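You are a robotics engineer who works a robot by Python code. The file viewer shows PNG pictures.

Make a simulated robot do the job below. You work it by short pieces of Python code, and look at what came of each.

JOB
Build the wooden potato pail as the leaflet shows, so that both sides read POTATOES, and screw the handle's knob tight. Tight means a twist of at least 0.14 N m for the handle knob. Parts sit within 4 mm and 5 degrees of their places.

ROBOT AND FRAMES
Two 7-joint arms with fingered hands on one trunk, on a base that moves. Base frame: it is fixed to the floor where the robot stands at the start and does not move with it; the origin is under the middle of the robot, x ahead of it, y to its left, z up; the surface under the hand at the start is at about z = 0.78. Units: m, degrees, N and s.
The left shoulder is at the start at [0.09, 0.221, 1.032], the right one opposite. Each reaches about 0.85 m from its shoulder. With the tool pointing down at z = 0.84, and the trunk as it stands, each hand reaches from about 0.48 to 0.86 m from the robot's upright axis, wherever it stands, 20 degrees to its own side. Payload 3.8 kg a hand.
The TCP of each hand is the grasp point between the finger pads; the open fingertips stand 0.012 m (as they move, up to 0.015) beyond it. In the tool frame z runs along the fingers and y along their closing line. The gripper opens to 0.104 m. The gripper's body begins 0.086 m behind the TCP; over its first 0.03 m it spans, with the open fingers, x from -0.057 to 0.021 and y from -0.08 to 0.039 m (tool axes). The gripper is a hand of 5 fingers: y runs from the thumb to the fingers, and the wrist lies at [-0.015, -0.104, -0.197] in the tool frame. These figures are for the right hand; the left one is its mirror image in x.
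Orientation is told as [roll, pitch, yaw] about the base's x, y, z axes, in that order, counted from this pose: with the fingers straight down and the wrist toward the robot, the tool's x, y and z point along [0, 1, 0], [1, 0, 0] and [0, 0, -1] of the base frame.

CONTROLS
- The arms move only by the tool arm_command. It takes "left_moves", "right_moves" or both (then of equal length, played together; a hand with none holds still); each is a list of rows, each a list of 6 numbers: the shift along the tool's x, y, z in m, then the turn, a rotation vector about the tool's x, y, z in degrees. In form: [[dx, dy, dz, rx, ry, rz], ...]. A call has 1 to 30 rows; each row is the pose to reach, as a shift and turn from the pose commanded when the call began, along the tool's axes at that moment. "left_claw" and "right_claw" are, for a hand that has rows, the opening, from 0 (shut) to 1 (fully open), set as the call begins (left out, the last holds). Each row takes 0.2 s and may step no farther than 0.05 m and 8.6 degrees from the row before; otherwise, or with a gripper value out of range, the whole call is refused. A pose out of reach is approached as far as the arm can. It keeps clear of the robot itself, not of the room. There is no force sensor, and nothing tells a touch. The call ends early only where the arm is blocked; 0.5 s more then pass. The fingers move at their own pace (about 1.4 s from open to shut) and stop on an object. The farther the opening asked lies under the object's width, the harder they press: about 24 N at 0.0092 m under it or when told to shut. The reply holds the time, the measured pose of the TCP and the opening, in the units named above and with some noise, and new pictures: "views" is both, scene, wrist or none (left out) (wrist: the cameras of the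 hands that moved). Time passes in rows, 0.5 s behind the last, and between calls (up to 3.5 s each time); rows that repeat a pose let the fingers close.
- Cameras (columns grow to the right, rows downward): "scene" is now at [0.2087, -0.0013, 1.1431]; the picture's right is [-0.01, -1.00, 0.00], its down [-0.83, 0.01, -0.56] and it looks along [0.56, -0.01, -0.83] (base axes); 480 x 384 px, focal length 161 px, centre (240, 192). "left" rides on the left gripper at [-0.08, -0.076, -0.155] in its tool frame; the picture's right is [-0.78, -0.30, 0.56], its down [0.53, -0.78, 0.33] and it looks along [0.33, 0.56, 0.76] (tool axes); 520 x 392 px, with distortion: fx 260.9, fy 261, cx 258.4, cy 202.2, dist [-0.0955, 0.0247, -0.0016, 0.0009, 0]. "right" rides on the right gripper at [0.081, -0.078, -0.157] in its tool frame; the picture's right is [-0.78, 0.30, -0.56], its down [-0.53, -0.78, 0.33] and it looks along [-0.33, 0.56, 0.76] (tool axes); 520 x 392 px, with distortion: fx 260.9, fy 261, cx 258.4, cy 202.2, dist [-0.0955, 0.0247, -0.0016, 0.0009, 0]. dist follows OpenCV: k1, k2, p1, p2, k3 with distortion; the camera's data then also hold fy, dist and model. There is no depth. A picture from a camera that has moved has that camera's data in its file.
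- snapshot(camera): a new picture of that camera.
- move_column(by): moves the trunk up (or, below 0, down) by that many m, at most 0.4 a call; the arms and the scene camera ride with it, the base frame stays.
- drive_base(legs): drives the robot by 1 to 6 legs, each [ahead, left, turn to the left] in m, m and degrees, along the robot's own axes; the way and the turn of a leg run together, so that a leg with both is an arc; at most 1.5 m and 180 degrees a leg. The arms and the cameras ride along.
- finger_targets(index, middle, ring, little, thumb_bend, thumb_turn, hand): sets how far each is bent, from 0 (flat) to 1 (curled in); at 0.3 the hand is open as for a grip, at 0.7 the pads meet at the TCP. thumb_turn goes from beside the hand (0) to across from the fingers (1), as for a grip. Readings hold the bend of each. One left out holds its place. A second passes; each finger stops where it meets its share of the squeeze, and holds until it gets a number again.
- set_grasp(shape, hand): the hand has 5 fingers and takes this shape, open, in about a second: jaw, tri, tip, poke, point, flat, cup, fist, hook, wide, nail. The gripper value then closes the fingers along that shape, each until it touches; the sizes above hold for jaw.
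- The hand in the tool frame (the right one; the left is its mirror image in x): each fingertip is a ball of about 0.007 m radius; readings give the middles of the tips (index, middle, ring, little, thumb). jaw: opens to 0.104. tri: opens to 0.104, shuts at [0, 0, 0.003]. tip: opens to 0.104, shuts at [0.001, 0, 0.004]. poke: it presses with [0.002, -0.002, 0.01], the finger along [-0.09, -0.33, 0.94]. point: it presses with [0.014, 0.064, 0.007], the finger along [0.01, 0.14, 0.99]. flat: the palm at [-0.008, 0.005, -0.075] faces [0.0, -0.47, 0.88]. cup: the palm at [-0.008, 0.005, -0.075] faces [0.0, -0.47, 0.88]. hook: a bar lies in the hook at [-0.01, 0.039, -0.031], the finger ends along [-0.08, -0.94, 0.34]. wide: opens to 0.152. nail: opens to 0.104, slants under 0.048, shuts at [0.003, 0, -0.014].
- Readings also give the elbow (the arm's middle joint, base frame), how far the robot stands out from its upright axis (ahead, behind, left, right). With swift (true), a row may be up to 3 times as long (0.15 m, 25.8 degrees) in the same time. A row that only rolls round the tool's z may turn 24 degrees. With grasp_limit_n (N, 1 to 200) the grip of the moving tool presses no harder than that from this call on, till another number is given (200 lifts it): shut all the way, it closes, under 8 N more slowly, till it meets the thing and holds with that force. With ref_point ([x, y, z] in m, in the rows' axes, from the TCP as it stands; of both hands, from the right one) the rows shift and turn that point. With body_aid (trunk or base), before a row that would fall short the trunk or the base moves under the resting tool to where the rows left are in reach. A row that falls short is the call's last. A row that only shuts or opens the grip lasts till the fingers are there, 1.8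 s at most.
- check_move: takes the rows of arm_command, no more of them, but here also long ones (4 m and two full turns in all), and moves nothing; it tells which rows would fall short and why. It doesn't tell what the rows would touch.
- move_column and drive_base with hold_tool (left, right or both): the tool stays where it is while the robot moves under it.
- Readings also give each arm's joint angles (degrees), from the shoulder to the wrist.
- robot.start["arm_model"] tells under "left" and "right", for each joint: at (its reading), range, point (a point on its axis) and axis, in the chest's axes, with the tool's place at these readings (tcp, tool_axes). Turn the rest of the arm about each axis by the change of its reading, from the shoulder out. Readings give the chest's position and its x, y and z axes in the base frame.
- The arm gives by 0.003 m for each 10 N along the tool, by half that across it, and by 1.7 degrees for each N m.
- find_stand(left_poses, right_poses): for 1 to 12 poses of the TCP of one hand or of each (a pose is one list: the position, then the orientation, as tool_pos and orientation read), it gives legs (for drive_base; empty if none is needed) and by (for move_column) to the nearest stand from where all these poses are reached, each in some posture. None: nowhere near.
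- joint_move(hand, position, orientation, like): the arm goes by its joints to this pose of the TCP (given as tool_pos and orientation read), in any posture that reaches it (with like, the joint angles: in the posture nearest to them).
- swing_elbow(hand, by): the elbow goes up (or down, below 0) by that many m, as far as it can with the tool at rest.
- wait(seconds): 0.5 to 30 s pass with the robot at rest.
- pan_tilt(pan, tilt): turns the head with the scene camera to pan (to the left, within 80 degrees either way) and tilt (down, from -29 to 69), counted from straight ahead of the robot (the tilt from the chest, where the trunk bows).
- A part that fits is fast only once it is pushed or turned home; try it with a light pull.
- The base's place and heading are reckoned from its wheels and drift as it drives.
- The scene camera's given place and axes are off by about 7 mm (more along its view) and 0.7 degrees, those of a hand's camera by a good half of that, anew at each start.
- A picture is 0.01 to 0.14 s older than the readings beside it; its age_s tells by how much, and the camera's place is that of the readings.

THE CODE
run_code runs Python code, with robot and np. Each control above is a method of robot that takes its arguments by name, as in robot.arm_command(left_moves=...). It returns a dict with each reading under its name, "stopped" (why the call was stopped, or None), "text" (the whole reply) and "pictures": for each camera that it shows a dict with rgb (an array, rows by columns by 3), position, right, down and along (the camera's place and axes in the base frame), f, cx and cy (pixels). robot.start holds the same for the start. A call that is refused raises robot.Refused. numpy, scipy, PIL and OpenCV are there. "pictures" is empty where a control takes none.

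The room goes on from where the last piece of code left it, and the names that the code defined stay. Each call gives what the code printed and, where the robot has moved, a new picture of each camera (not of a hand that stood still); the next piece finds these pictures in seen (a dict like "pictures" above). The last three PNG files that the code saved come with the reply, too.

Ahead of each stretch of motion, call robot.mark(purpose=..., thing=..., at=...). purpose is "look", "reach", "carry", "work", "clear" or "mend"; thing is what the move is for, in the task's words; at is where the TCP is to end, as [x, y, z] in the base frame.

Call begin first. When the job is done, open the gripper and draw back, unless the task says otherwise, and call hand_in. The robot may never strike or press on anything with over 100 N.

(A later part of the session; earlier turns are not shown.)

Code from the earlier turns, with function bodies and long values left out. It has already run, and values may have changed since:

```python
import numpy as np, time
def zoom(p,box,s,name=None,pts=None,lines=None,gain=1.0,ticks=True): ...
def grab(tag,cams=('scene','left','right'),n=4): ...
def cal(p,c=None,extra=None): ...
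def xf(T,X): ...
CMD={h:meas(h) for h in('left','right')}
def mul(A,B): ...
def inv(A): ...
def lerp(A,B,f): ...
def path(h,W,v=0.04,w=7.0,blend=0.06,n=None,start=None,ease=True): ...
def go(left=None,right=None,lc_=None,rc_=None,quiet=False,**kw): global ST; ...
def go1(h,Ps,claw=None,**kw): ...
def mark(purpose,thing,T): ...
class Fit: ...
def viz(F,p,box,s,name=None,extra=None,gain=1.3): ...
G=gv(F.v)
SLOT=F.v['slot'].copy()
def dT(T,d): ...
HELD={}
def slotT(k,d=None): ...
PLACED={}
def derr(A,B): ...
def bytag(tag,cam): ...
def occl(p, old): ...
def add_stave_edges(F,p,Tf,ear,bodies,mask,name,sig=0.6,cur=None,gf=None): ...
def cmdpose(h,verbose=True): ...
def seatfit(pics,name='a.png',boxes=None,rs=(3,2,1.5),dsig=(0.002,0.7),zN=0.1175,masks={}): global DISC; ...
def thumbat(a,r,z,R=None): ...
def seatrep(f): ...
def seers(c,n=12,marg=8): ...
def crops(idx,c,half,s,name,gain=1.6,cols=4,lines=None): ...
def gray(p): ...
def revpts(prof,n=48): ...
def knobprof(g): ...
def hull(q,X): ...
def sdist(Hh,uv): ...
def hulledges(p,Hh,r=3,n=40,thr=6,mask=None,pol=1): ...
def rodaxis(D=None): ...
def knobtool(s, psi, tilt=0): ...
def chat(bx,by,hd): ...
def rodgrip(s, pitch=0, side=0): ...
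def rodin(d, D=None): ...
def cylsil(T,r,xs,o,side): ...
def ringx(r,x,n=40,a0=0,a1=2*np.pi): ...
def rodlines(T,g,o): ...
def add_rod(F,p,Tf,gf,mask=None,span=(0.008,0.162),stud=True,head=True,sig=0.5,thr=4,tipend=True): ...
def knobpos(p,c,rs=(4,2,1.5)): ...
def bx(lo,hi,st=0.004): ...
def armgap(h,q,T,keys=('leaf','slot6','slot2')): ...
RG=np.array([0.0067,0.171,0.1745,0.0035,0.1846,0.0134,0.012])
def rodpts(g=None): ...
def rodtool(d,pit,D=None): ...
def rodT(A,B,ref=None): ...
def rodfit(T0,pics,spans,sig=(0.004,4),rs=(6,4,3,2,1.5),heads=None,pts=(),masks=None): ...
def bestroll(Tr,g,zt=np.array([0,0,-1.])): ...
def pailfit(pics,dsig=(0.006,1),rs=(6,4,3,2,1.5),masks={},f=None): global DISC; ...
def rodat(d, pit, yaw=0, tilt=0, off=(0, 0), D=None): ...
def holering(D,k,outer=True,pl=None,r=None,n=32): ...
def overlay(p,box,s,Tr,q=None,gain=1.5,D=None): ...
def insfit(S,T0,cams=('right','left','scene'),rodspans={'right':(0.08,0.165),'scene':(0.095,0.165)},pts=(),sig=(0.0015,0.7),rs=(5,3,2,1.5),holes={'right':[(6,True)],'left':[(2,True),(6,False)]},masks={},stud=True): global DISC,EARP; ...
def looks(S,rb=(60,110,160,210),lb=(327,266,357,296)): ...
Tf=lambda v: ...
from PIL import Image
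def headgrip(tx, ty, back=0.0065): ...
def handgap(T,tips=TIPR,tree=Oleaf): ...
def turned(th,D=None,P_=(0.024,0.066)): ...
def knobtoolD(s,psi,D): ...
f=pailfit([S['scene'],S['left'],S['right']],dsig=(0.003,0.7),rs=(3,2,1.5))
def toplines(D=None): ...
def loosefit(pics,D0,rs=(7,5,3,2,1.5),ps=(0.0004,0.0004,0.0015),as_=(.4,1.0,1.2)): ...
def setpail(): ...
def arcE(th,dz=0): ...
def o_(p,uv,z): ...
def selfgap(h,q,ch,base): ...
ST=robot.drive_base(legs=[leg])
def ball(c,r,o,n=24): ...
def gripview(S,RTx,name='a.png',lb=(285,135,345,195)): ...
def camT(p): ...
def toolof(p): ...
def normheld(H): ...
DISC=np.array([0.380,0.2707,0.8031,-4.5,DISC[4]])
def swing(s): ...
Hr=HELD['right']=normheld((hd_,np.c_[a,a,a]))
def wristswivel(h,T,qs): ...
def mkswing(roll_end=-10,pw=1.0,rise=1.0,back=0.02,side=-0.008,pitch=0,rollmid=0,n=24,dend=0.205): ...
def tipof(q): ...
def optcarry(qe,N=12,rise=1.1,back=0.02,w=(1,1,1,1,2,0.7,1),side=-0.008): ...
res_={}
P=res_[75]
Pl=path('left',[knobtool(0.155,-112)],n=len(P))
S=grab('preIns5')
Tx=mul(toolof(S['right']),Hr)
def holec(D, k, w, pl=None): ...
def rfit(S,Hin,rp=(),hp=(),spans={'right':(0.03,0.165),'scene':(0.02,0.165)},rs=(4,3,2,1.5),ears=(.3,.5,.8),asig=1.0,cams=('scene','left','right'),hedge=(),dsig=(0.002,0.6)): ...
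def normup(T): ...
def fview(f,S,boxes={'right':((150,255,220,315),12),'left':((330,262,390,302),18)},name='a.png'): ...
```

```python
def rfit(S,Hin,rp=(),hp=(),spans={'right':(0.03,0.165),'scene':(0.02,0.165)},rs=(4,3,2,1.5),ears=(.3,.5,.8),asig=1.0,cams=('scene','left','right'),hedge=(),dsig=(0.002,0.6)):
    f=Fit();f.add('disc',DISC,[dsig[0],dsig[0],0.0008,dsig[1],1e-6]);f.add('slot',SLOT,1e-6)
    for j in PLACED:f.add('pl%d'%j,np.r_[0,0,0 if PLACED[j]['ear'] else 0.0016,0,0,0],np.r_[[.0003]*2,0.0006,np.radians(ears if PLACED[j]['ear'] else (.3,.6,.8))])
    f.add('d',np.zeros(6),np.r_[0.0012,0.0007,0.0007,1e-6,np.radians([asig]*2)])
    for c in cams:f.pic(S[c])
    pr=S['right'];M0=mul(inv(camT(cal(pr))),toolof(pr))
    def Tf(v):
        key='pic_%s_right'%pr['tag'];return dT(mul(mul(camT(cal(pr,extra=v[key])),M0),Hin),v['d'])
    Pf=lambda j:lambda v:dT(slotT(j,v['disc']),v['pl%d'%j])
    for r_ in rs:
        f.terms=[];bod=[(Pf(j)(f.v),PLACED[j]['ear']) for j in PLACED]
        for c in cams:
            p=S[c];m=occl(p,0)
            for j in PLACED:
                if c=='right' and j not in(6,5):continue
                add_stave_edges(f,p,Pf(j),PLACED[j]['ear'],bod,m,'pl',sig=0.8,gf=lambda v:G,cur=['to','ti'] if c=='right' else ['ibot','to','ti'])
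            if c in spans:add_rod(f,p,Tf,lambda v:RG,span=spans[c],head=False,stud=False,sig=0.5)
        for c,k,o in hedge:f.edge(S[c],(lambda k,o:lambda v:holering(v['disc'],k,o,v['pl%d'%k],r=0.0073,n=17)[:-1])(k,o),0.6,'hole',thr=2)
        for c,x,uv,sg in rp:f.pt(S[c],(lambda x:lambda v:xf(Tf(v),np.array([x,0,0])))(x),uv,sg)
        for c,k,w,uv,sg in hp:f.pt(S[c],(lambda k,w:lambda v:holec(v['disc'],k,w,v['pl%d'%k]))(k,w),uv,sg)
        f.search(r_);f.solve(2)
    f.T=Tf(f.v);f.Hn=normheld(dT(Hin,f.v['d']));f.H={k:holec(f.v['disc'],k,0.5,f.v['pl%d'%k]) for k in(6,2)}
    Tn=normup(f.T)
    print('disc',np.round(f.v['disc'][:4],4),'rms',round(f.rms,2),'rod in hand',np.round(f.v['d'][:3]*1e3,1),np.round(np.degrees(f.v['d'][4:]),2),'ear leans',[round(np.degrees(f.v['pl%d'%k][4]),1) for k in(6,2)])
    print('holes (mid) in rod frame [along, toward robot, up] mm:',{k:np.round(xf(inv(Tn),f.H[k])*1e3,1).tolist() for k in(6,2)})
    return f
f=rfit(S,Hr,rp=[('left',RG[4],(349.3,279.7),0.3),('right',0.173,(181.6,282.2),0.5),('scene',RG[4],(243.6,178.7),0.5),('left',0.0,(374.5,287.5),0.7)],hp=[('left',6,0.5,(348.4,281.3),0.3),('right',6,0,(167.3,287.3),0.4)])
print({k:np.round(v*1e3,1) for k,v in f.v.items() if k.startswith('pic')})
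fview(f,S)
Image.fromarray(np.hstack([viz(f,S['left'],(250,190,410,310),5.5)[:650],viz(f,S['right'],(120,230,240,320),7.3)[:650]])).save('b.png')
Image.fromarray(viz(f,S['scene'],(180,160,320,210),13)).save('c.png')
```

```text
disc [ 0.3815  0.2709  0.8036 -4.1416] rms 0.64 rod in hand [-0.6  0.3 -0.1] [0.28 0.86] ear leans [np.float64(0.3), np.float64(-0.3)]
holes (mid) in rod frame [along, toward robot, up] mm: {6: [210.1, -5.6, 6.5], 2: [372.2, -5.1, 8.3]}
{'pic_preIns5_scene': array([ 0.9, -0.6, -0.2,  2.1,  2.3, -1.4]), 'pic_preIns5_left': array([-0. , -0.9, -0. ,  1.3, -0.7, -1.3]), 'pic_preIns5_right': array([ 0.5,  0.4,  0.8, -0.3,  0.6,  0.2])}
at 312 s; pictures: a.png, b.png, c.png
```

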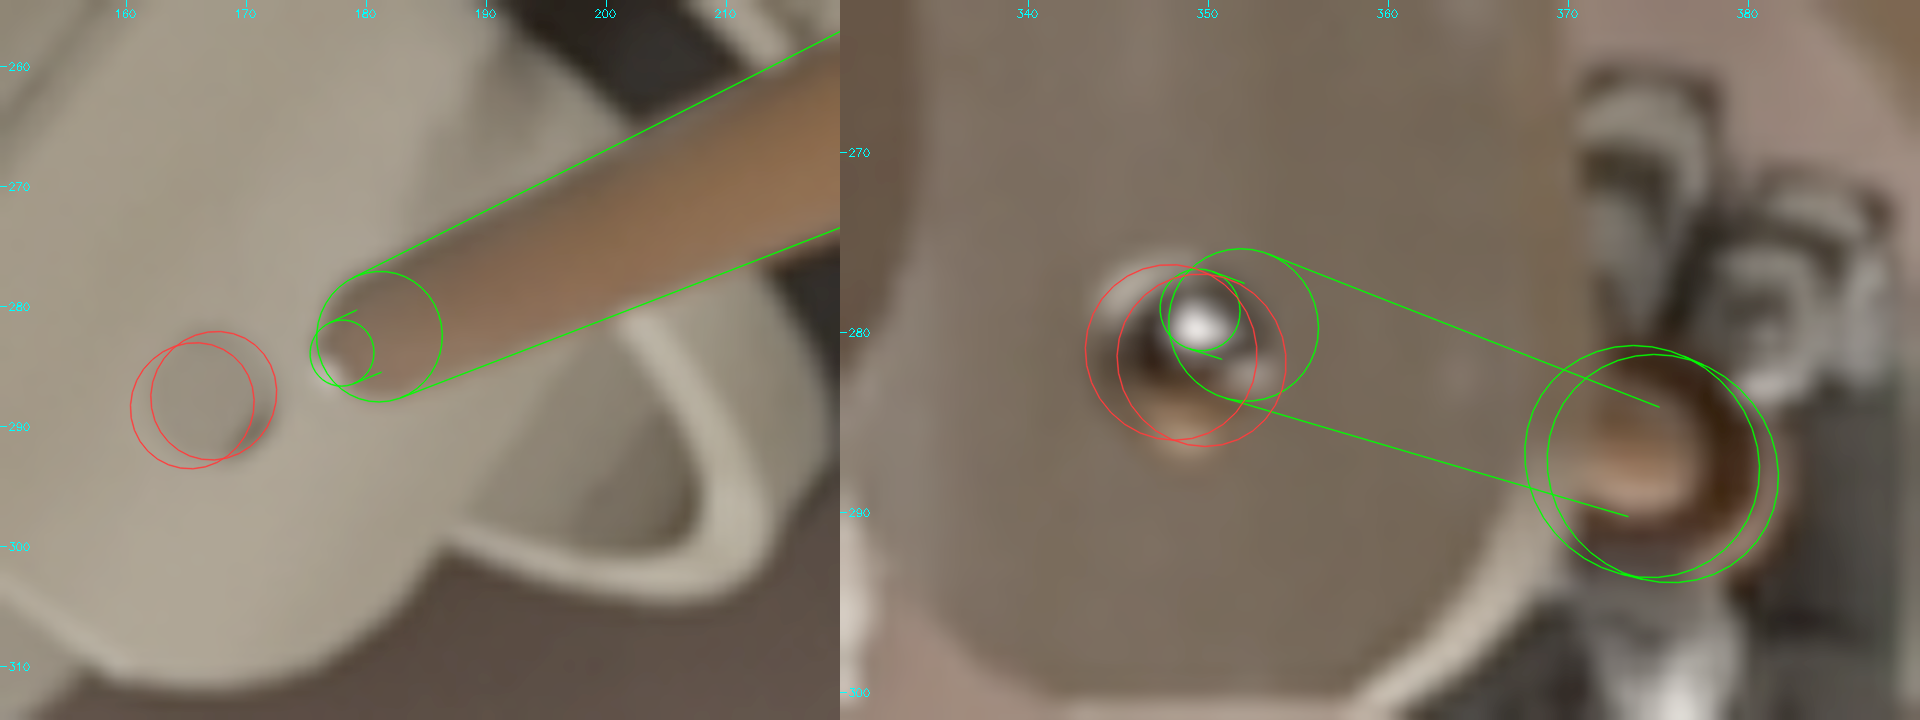

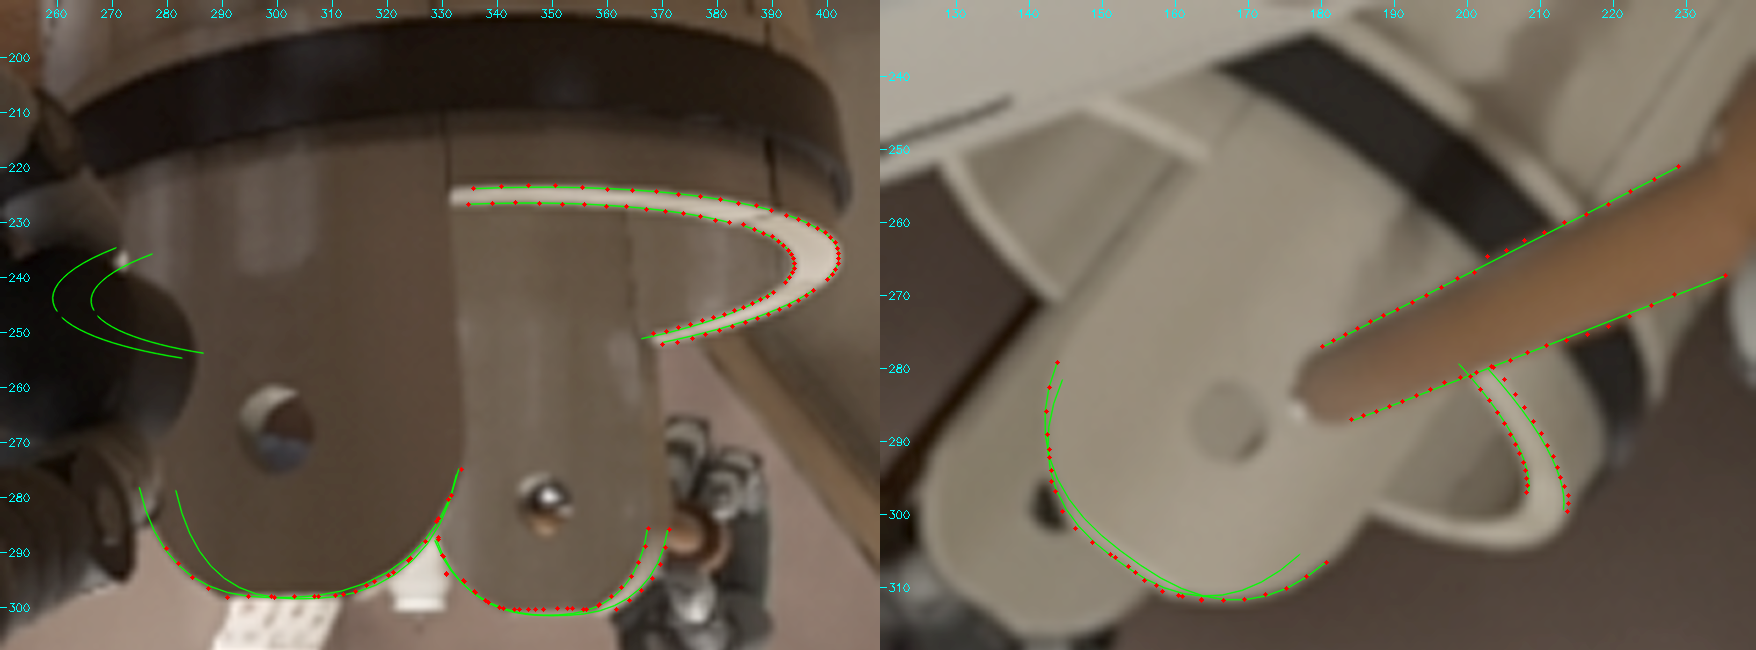

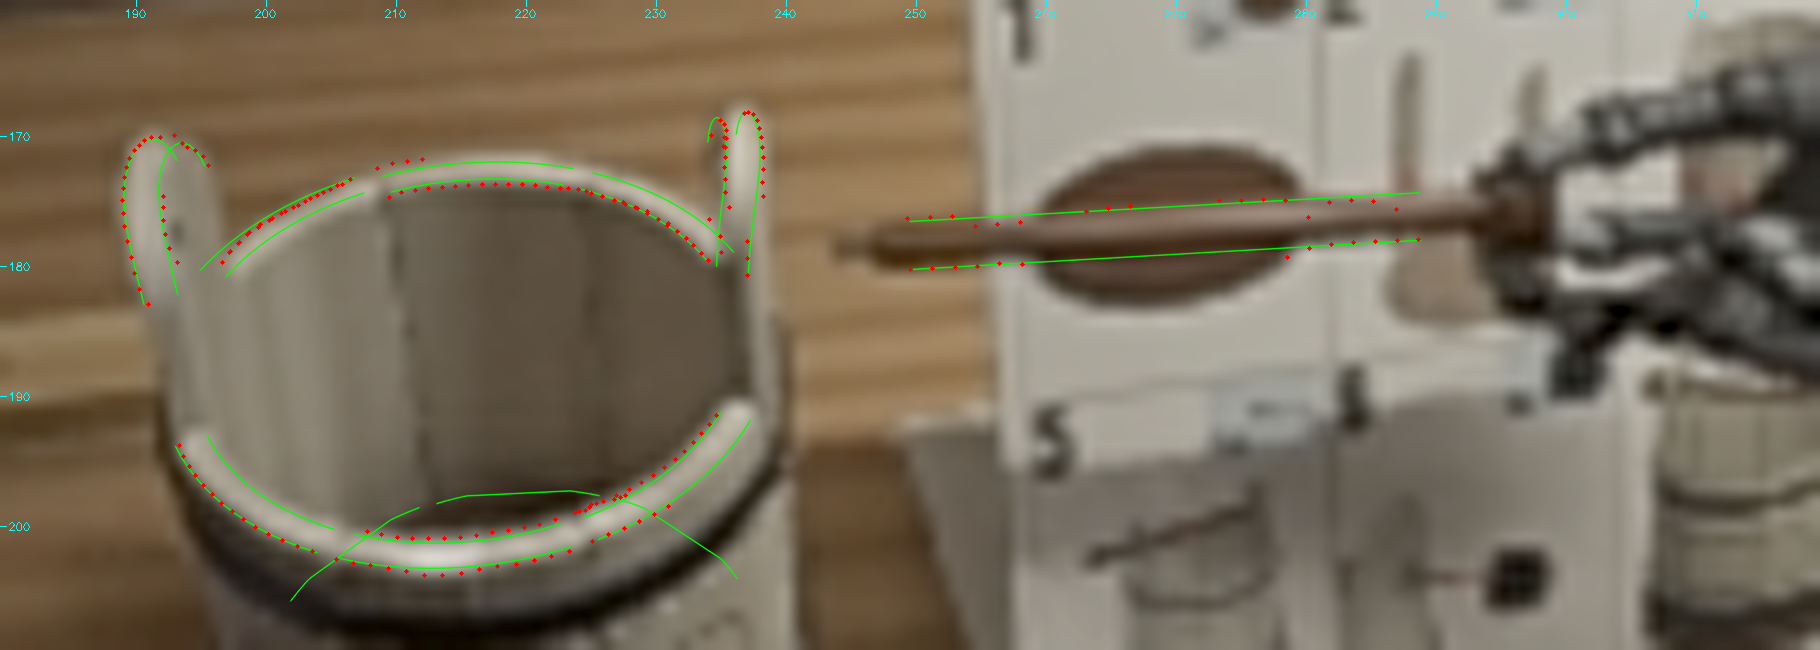

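```python
DISC=f.v['disc'].copy();Hr=HELD['right']=f.Hn
def aim(f,xh,off=(0,0),off2=(0,0)):
    # command that puts the rod on the holes' line with hole 6's middle at xh along the rod
    Tn=normup(f.T);o1=Tn[1]@np.r_[0,off];o2=Tn[1]@np.r_[0,off2]
    A=f.H[6]+o1;a=f.H[2]+o2-A;a/=np.linalg.norm(a);Td=normup((A-a*xh,np.c_[a,a,a]))
    M=mul(Td,inv(Tn));return mul(M,CMD['right'])
CMD['right']=cmdpose('right')
Tc=aim(f,RG[4]+0.0045+0.003,off=(0,-0.0005),off2=(0,-0.0005));print(derr(Tc,CMD['right']))
mark('carry','handle rod',Tc)
go1('right',path('right',[Tc],n=4))
S=grab('ins5a',n=6)
Tx=mul(toolof(S['right']),Hr)
def plain(S,rb=(150,255,220,315),lb=(330,262,390,302),name='b.png'):
    Image.fromarray(np.hstack([zoom(S['right'],rb,720/(rb[3]-rb[1]),gain=1.5)[:719],zoom(S['left'],lb,720/(lb[3]-lb[1]),gain=1.6)[:719]])).save(name)
plain(S,rb=(160,265,200,305),lb=(335,268,365,294))
Image.fromarray(zoom(S['scene'],(180,160,320,200),13,gain=1.5)).save('c.png')
```

```text
right commanded - believed (array([-0.3,  0.5,  0.3]), array([ 0.  ,  0.  , -0.01])) measured - commanded (array([-2.1, -1. , -3.1]), array([-0.29, -0.14, -0.17]))
(array([ 7.4, 17.5,  3.6]), array([ 0.63, -0.04,  0.17]))
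t 313.1 stopped None base [-0.2025, 0.2553, -6.8] chest [-0.2111, 0.2585, 1.2238]
  right [0.3635, -0.0116, 0.9983] [84.6, 79.8, -11.8] open 0.0203 err mm [ 0.8 -0.6  1.2] deg [-0.  -0.1  0. ] q [83.5, 48.3, -94.3, 57.8, -34.4, 68.1, -104.1]
at 313 s; pictures: scene, right, b.png, c.png
```

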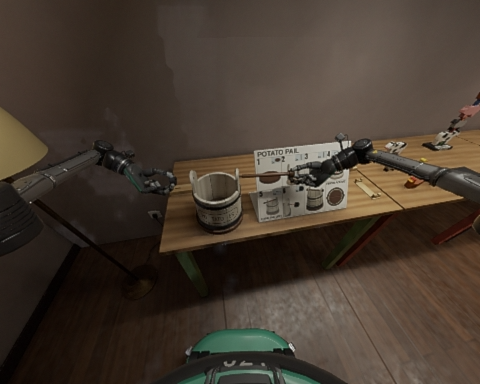

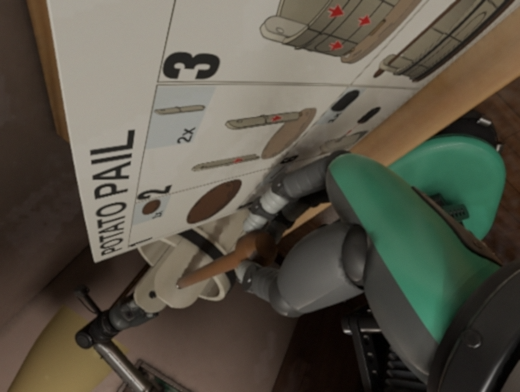

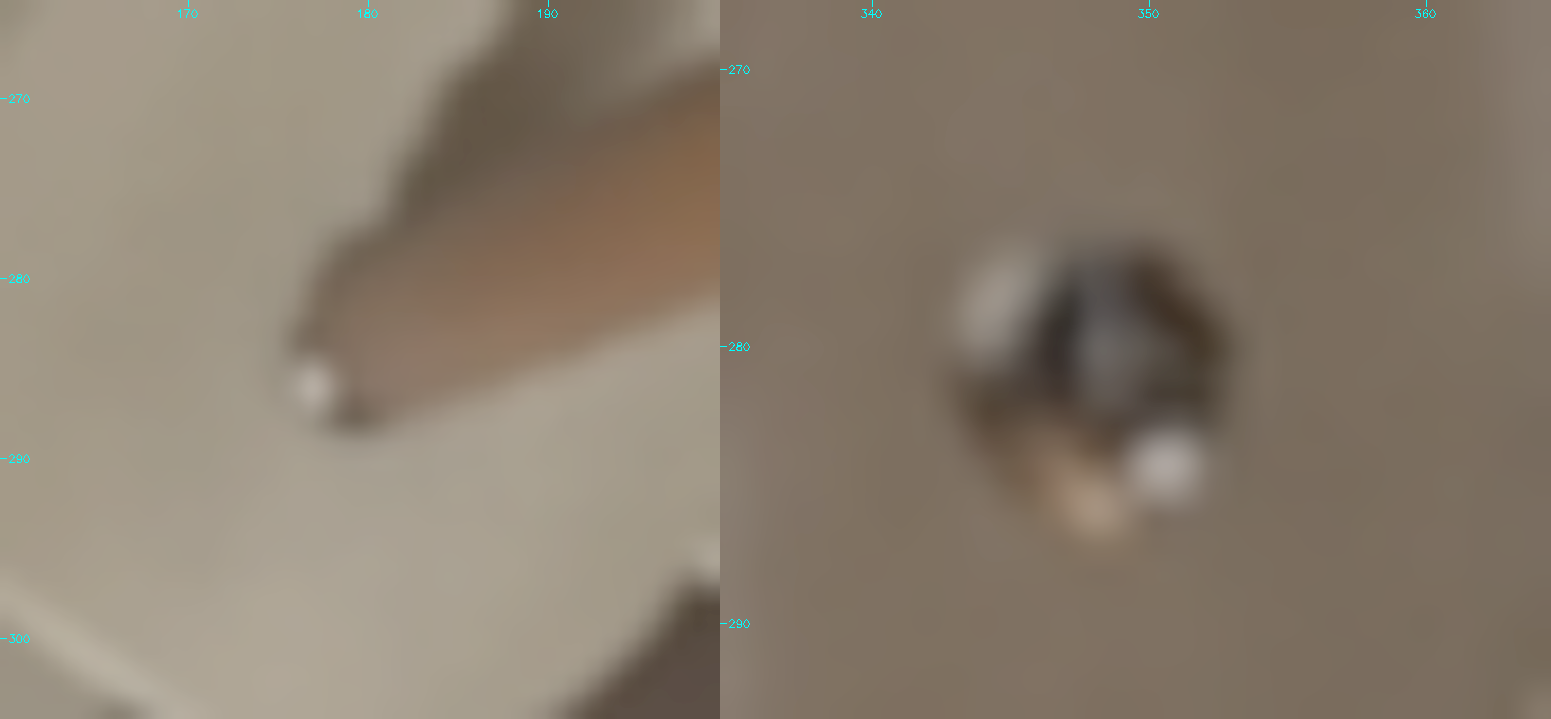

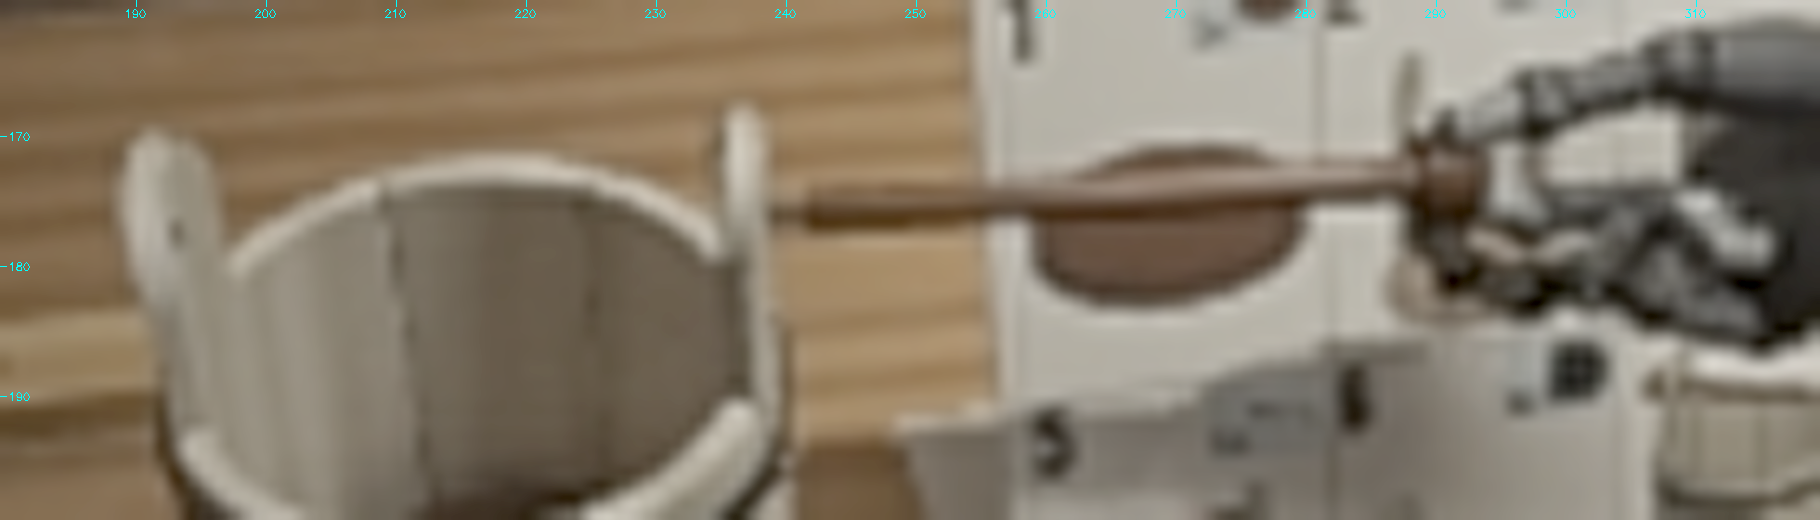

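```python
f=rfit(S,Hr,asig=0.3,rp=[('left',RG[4],(350.6,284.0),0.5),('right',0.173,(181.6,282.2),0.5),('scene',RG[4],(239.0,175.7),0.6)],hp=[('left',6,0.5,(348.2,281.5),0.3)],hedge=[('left',2,True)])
print({k:np.round(v*1e3,1) for k,v in f.v.items() if k.startswith('pic')})
fview(f,S,boxes={'right':((140,265,200,315),14),'left':((288,255,382,305),12)})
print(np.round(xf(mul(toolof(S['right']),Hr),[RG[4],0,0])-xf(mul(toolof(bytag('preIns5','right')),Hr),[RG[4],0,0]),4))
```

```text
disc [ 0.3818  0.2709  0.8035 -3.9105] rms 0.66 rod in hand [-0.4  0.2 -0.2] [0.13 0.11] ear leans [np.float64(0.3), np.float64(-0.3)]
holes (mid) in rod frame [along, toward robot, up] mm: {6: [192.3, 0.7, -1.6], 2: [354.4, -0.4, -2.1]}
{'pic_ins5a_scene': array([ 0.8, -0.5, -0. ,  1.7,  2.1, -0.6]), 'pic_ins5a_left': array([ 0.1, -1. , -0.1,  1.2, -0.1, -1.1]), 'pic_ins5a_right': array([ 0. ,  1. ,  0.1, -1.6, -0.3, -0.1])}
[0.0085 0.0179 0.0067]
at 313 s; pictures: a.png
```

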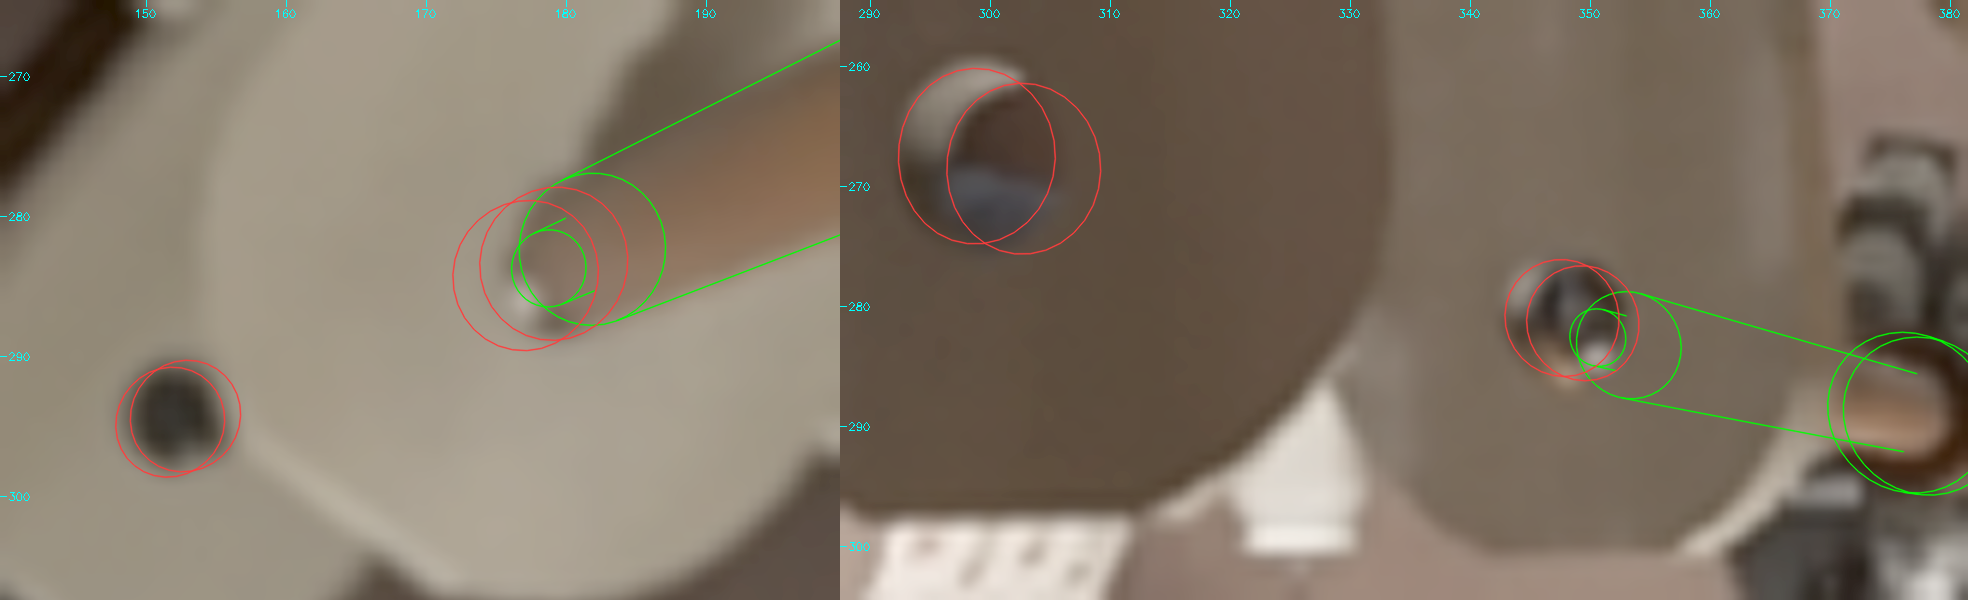

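```python
DISC=f.v['disc'].copy();Hr=HELD['right']=f.Hn
Tc=aim(f,0.181,off=(0.0003,0),off2=(0.0003,0));print(derr(Tc,CMD['right']))
mark('work','handle rod into the right ear',Tc)
go1('right',path('right',[Tc],n=3))
S=grab('ins5b',n=6)
plain(S,rb=(160,265,200,305),lb=(335,268,365,294))
print(np.round(xf(mul(toolof(S['right']),Hr),[RG[4],0,0])-xf(mul(toolof(bytag('ins5a','right')),Hr),[RG[4],0,0]),4))
f=rfit(S,Hr,asig=0.25,rp=[('right',0.173,(181.6,282.2),0.5)],hp=[('left',6,0.5,(348.2,281.5),0.4)],hedge=[('left',2,True),('right',2,False)],spans={'right':(0.03,0.16),'scene':(0.02,0.165)})
fview(f,S,boxes={'right':((140,265,200,315),14),'left':((288,255,382,305),12)})
Image.fromarray(np.vstack([zoom(p,(180,160,320,200),13,gain=1.5) for p in(bytag('ins5a','scene'),S['scene'])])).save('c.png')
```

```text
(array([-1.6, 11.5, -0.9]), array([-0.2 ,  0.01, -0.38]))
t 314.2 stopped None base [-0.2025, 0.2553, -6.8] chest [-0.2111, 0.2585, 1.2238]
  right [0.3623, 0.002, 0.9964] [84.2, 79.8, -12.4] open 0.0209 err mm [1.2 1.5 0.2] deg [ 0.1 -0.1  0.2] q [83.5, 49.3, -94.4, 61.5, -35.1, 65.5, -102.3]
[-0.002   0.0124  0.0017]
disc [ 0.3814  0.2713  0.8041 -3.8514] rms 0.63 rod in hand [ 0.5  0.4 -0. ] [0.09 0.28] ear leans [np.float64(0.1), np.float64(-0.2)]
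holes (mid) in rod frame [along, toward robot, up] mm: {6: [180.6, -2.3, -0.0], 2: [342.6, -3.0, -0.2]}
at 314 s; pictures: scene, right, b.png, a.png, c.png
```

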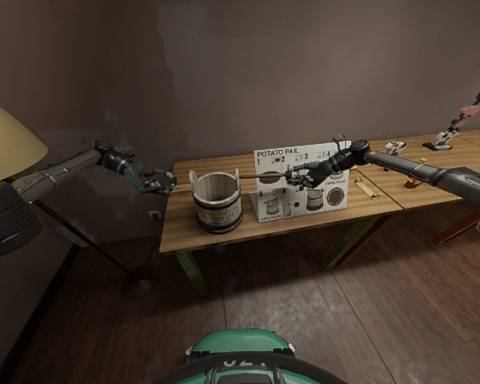

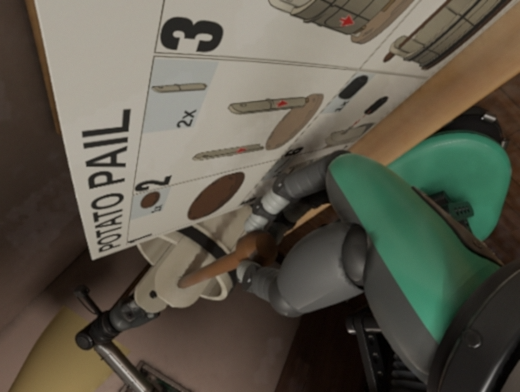

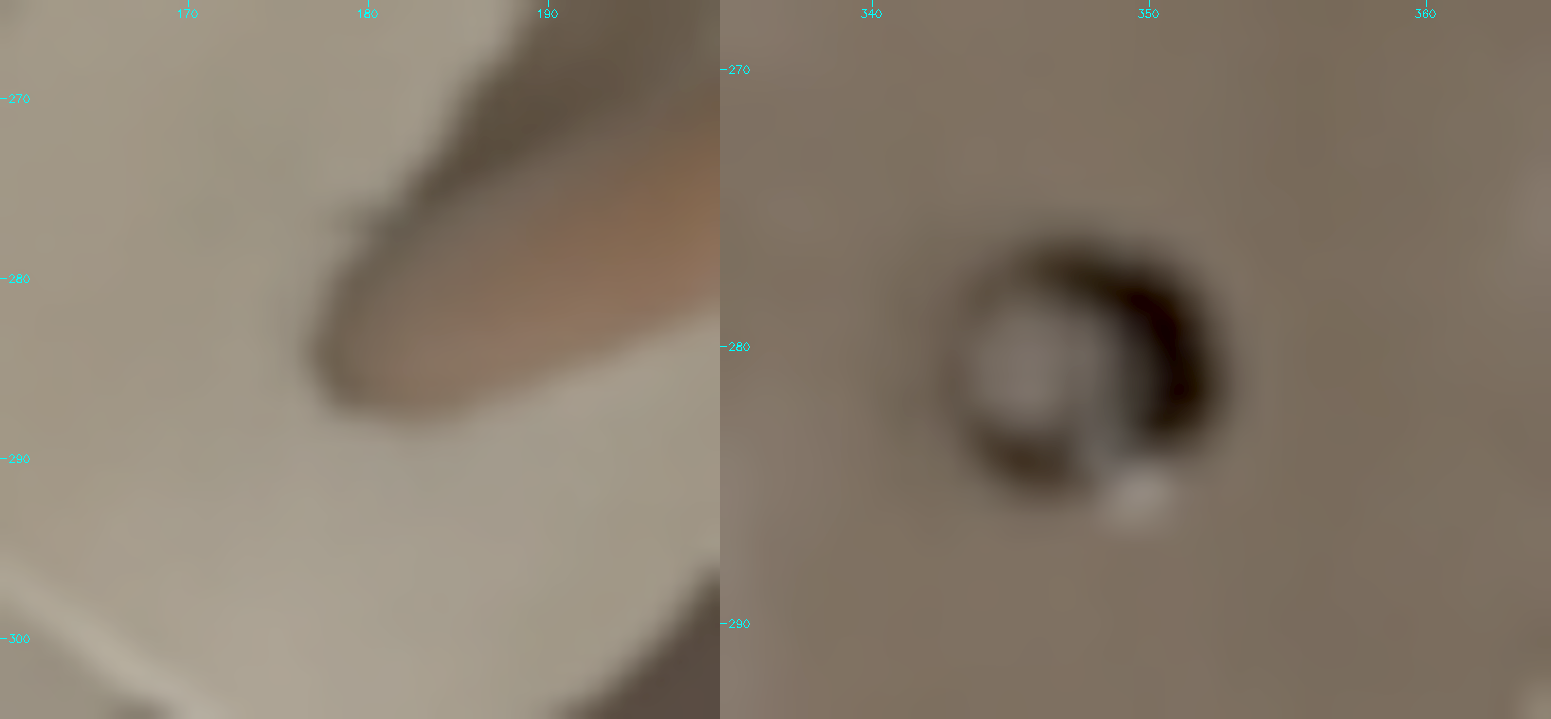

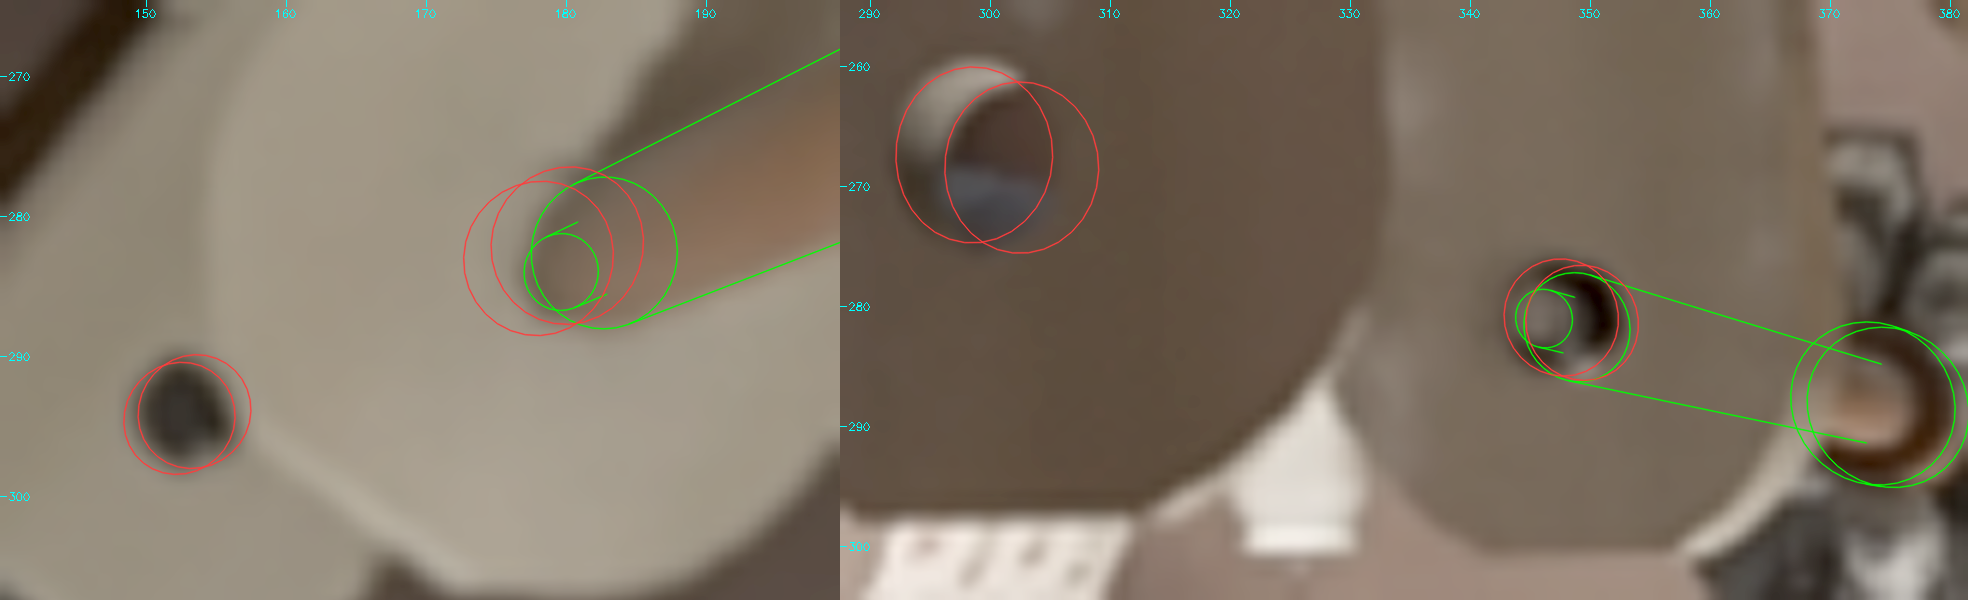

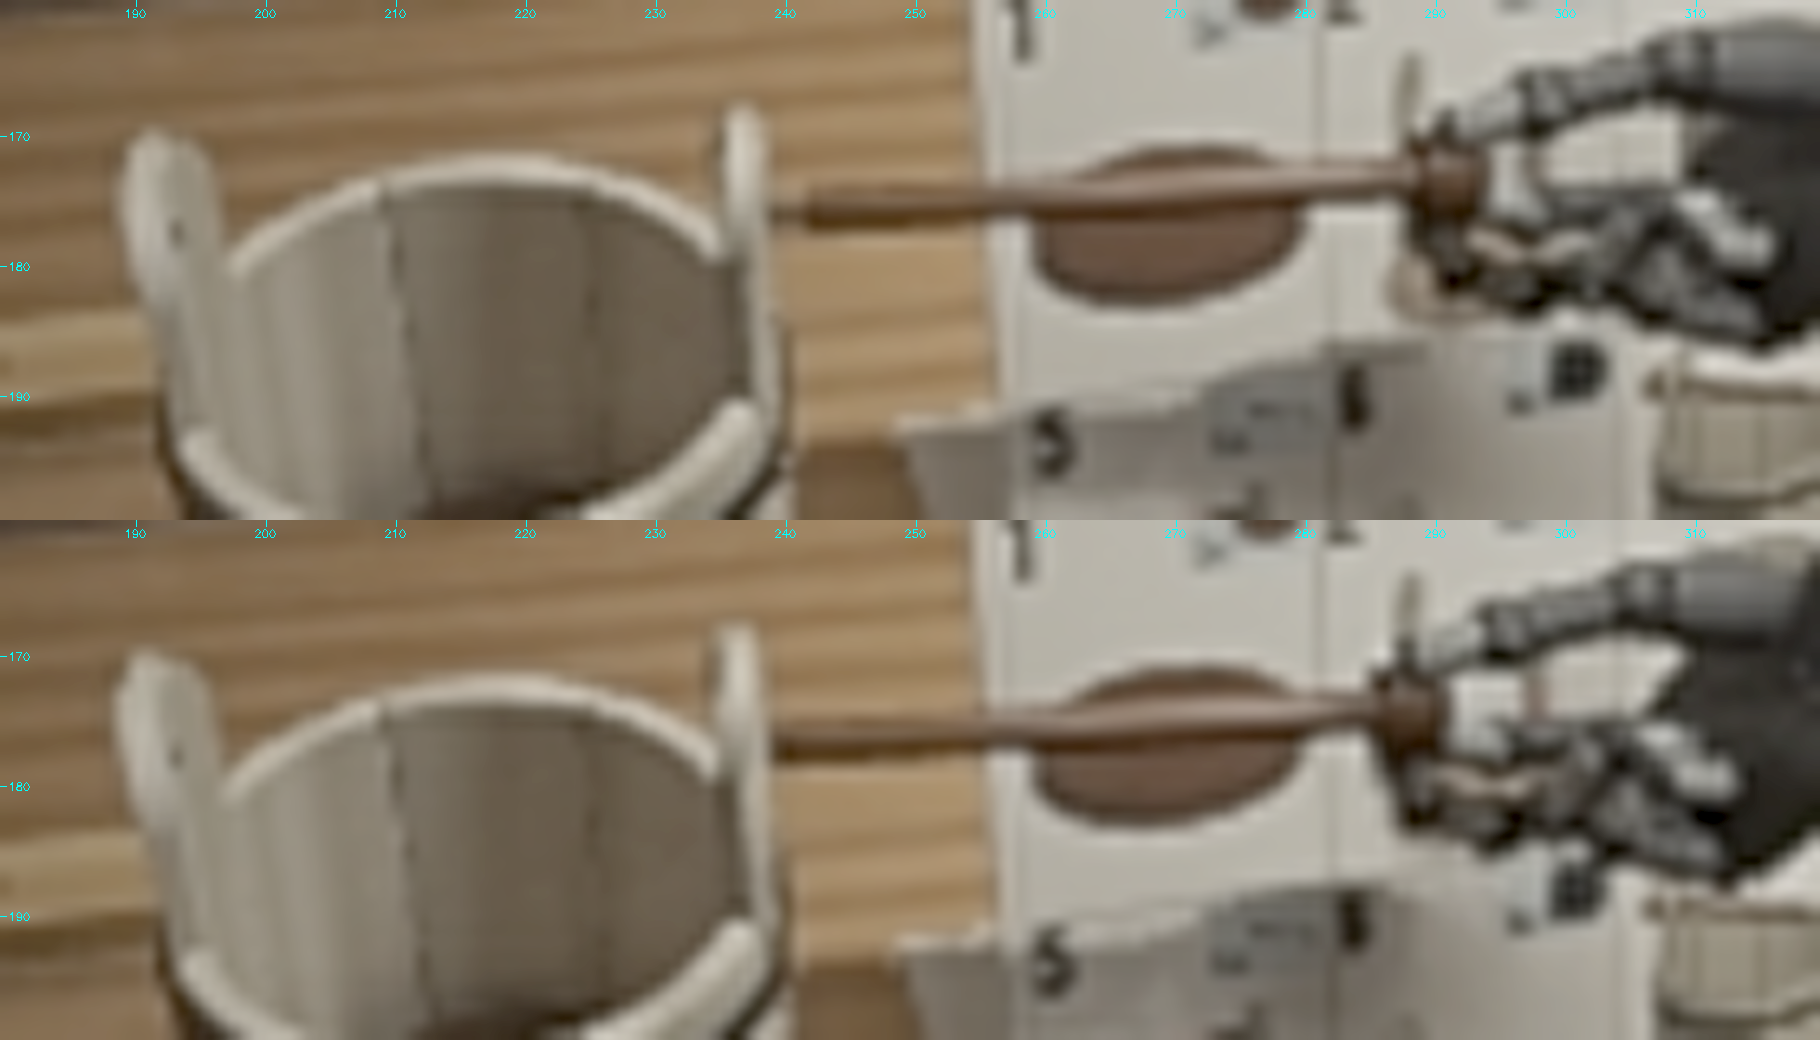

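```python
DISC=f.v['disc'].copy();Hr=HELD['right']=f.Hn
Ta=aim(f,0.1806,off=(0,0.0002),off2=(0,0.0002));Tc=aim(f,0.1700,off=(0,0.0002),off2=(0,0.0002));print(derr(Ta,CMD['right']))
mark('work','handle rod into the right ear',Tc)
go1('right',[Ta,lerp(Ta,Tc,0.15),lerp(Ta,Tc,0.4),lerp(Ta,Tc,0.7),Tc])
S=grab('ins5c',n=6)
plain(S,rb=(160,265,200,305),lb=(330,268,365,294))
Image.fromarray(np.vstack([zoom(p,(180,160,320,200),13,gain=1.5) for p in(bytag('ins5b','scene'),S['scene'])])).save('c.png')
```

```text
(array([ 1.5, -0. ,  0.4]), array([-0.05,  0.  , -0.24]))
t 315.5 stopped None base [-0.2025, 0.2553, -6.8] chest [-0.2111, 0.2586, 1.2238]
  right [0.3641, 0.0103, 0.9955] [84.2, 79.7, -12.5] open 0.0209 err mm [ 0.8 -0.7 -1.1] deg [ 0.2 -0.2  0.3] q [83.4, 49.0, -94.4, 62.7, -35.5, 64.3, -101.4]
at 316 s; pictures: scene, right, b.png, c.png
```

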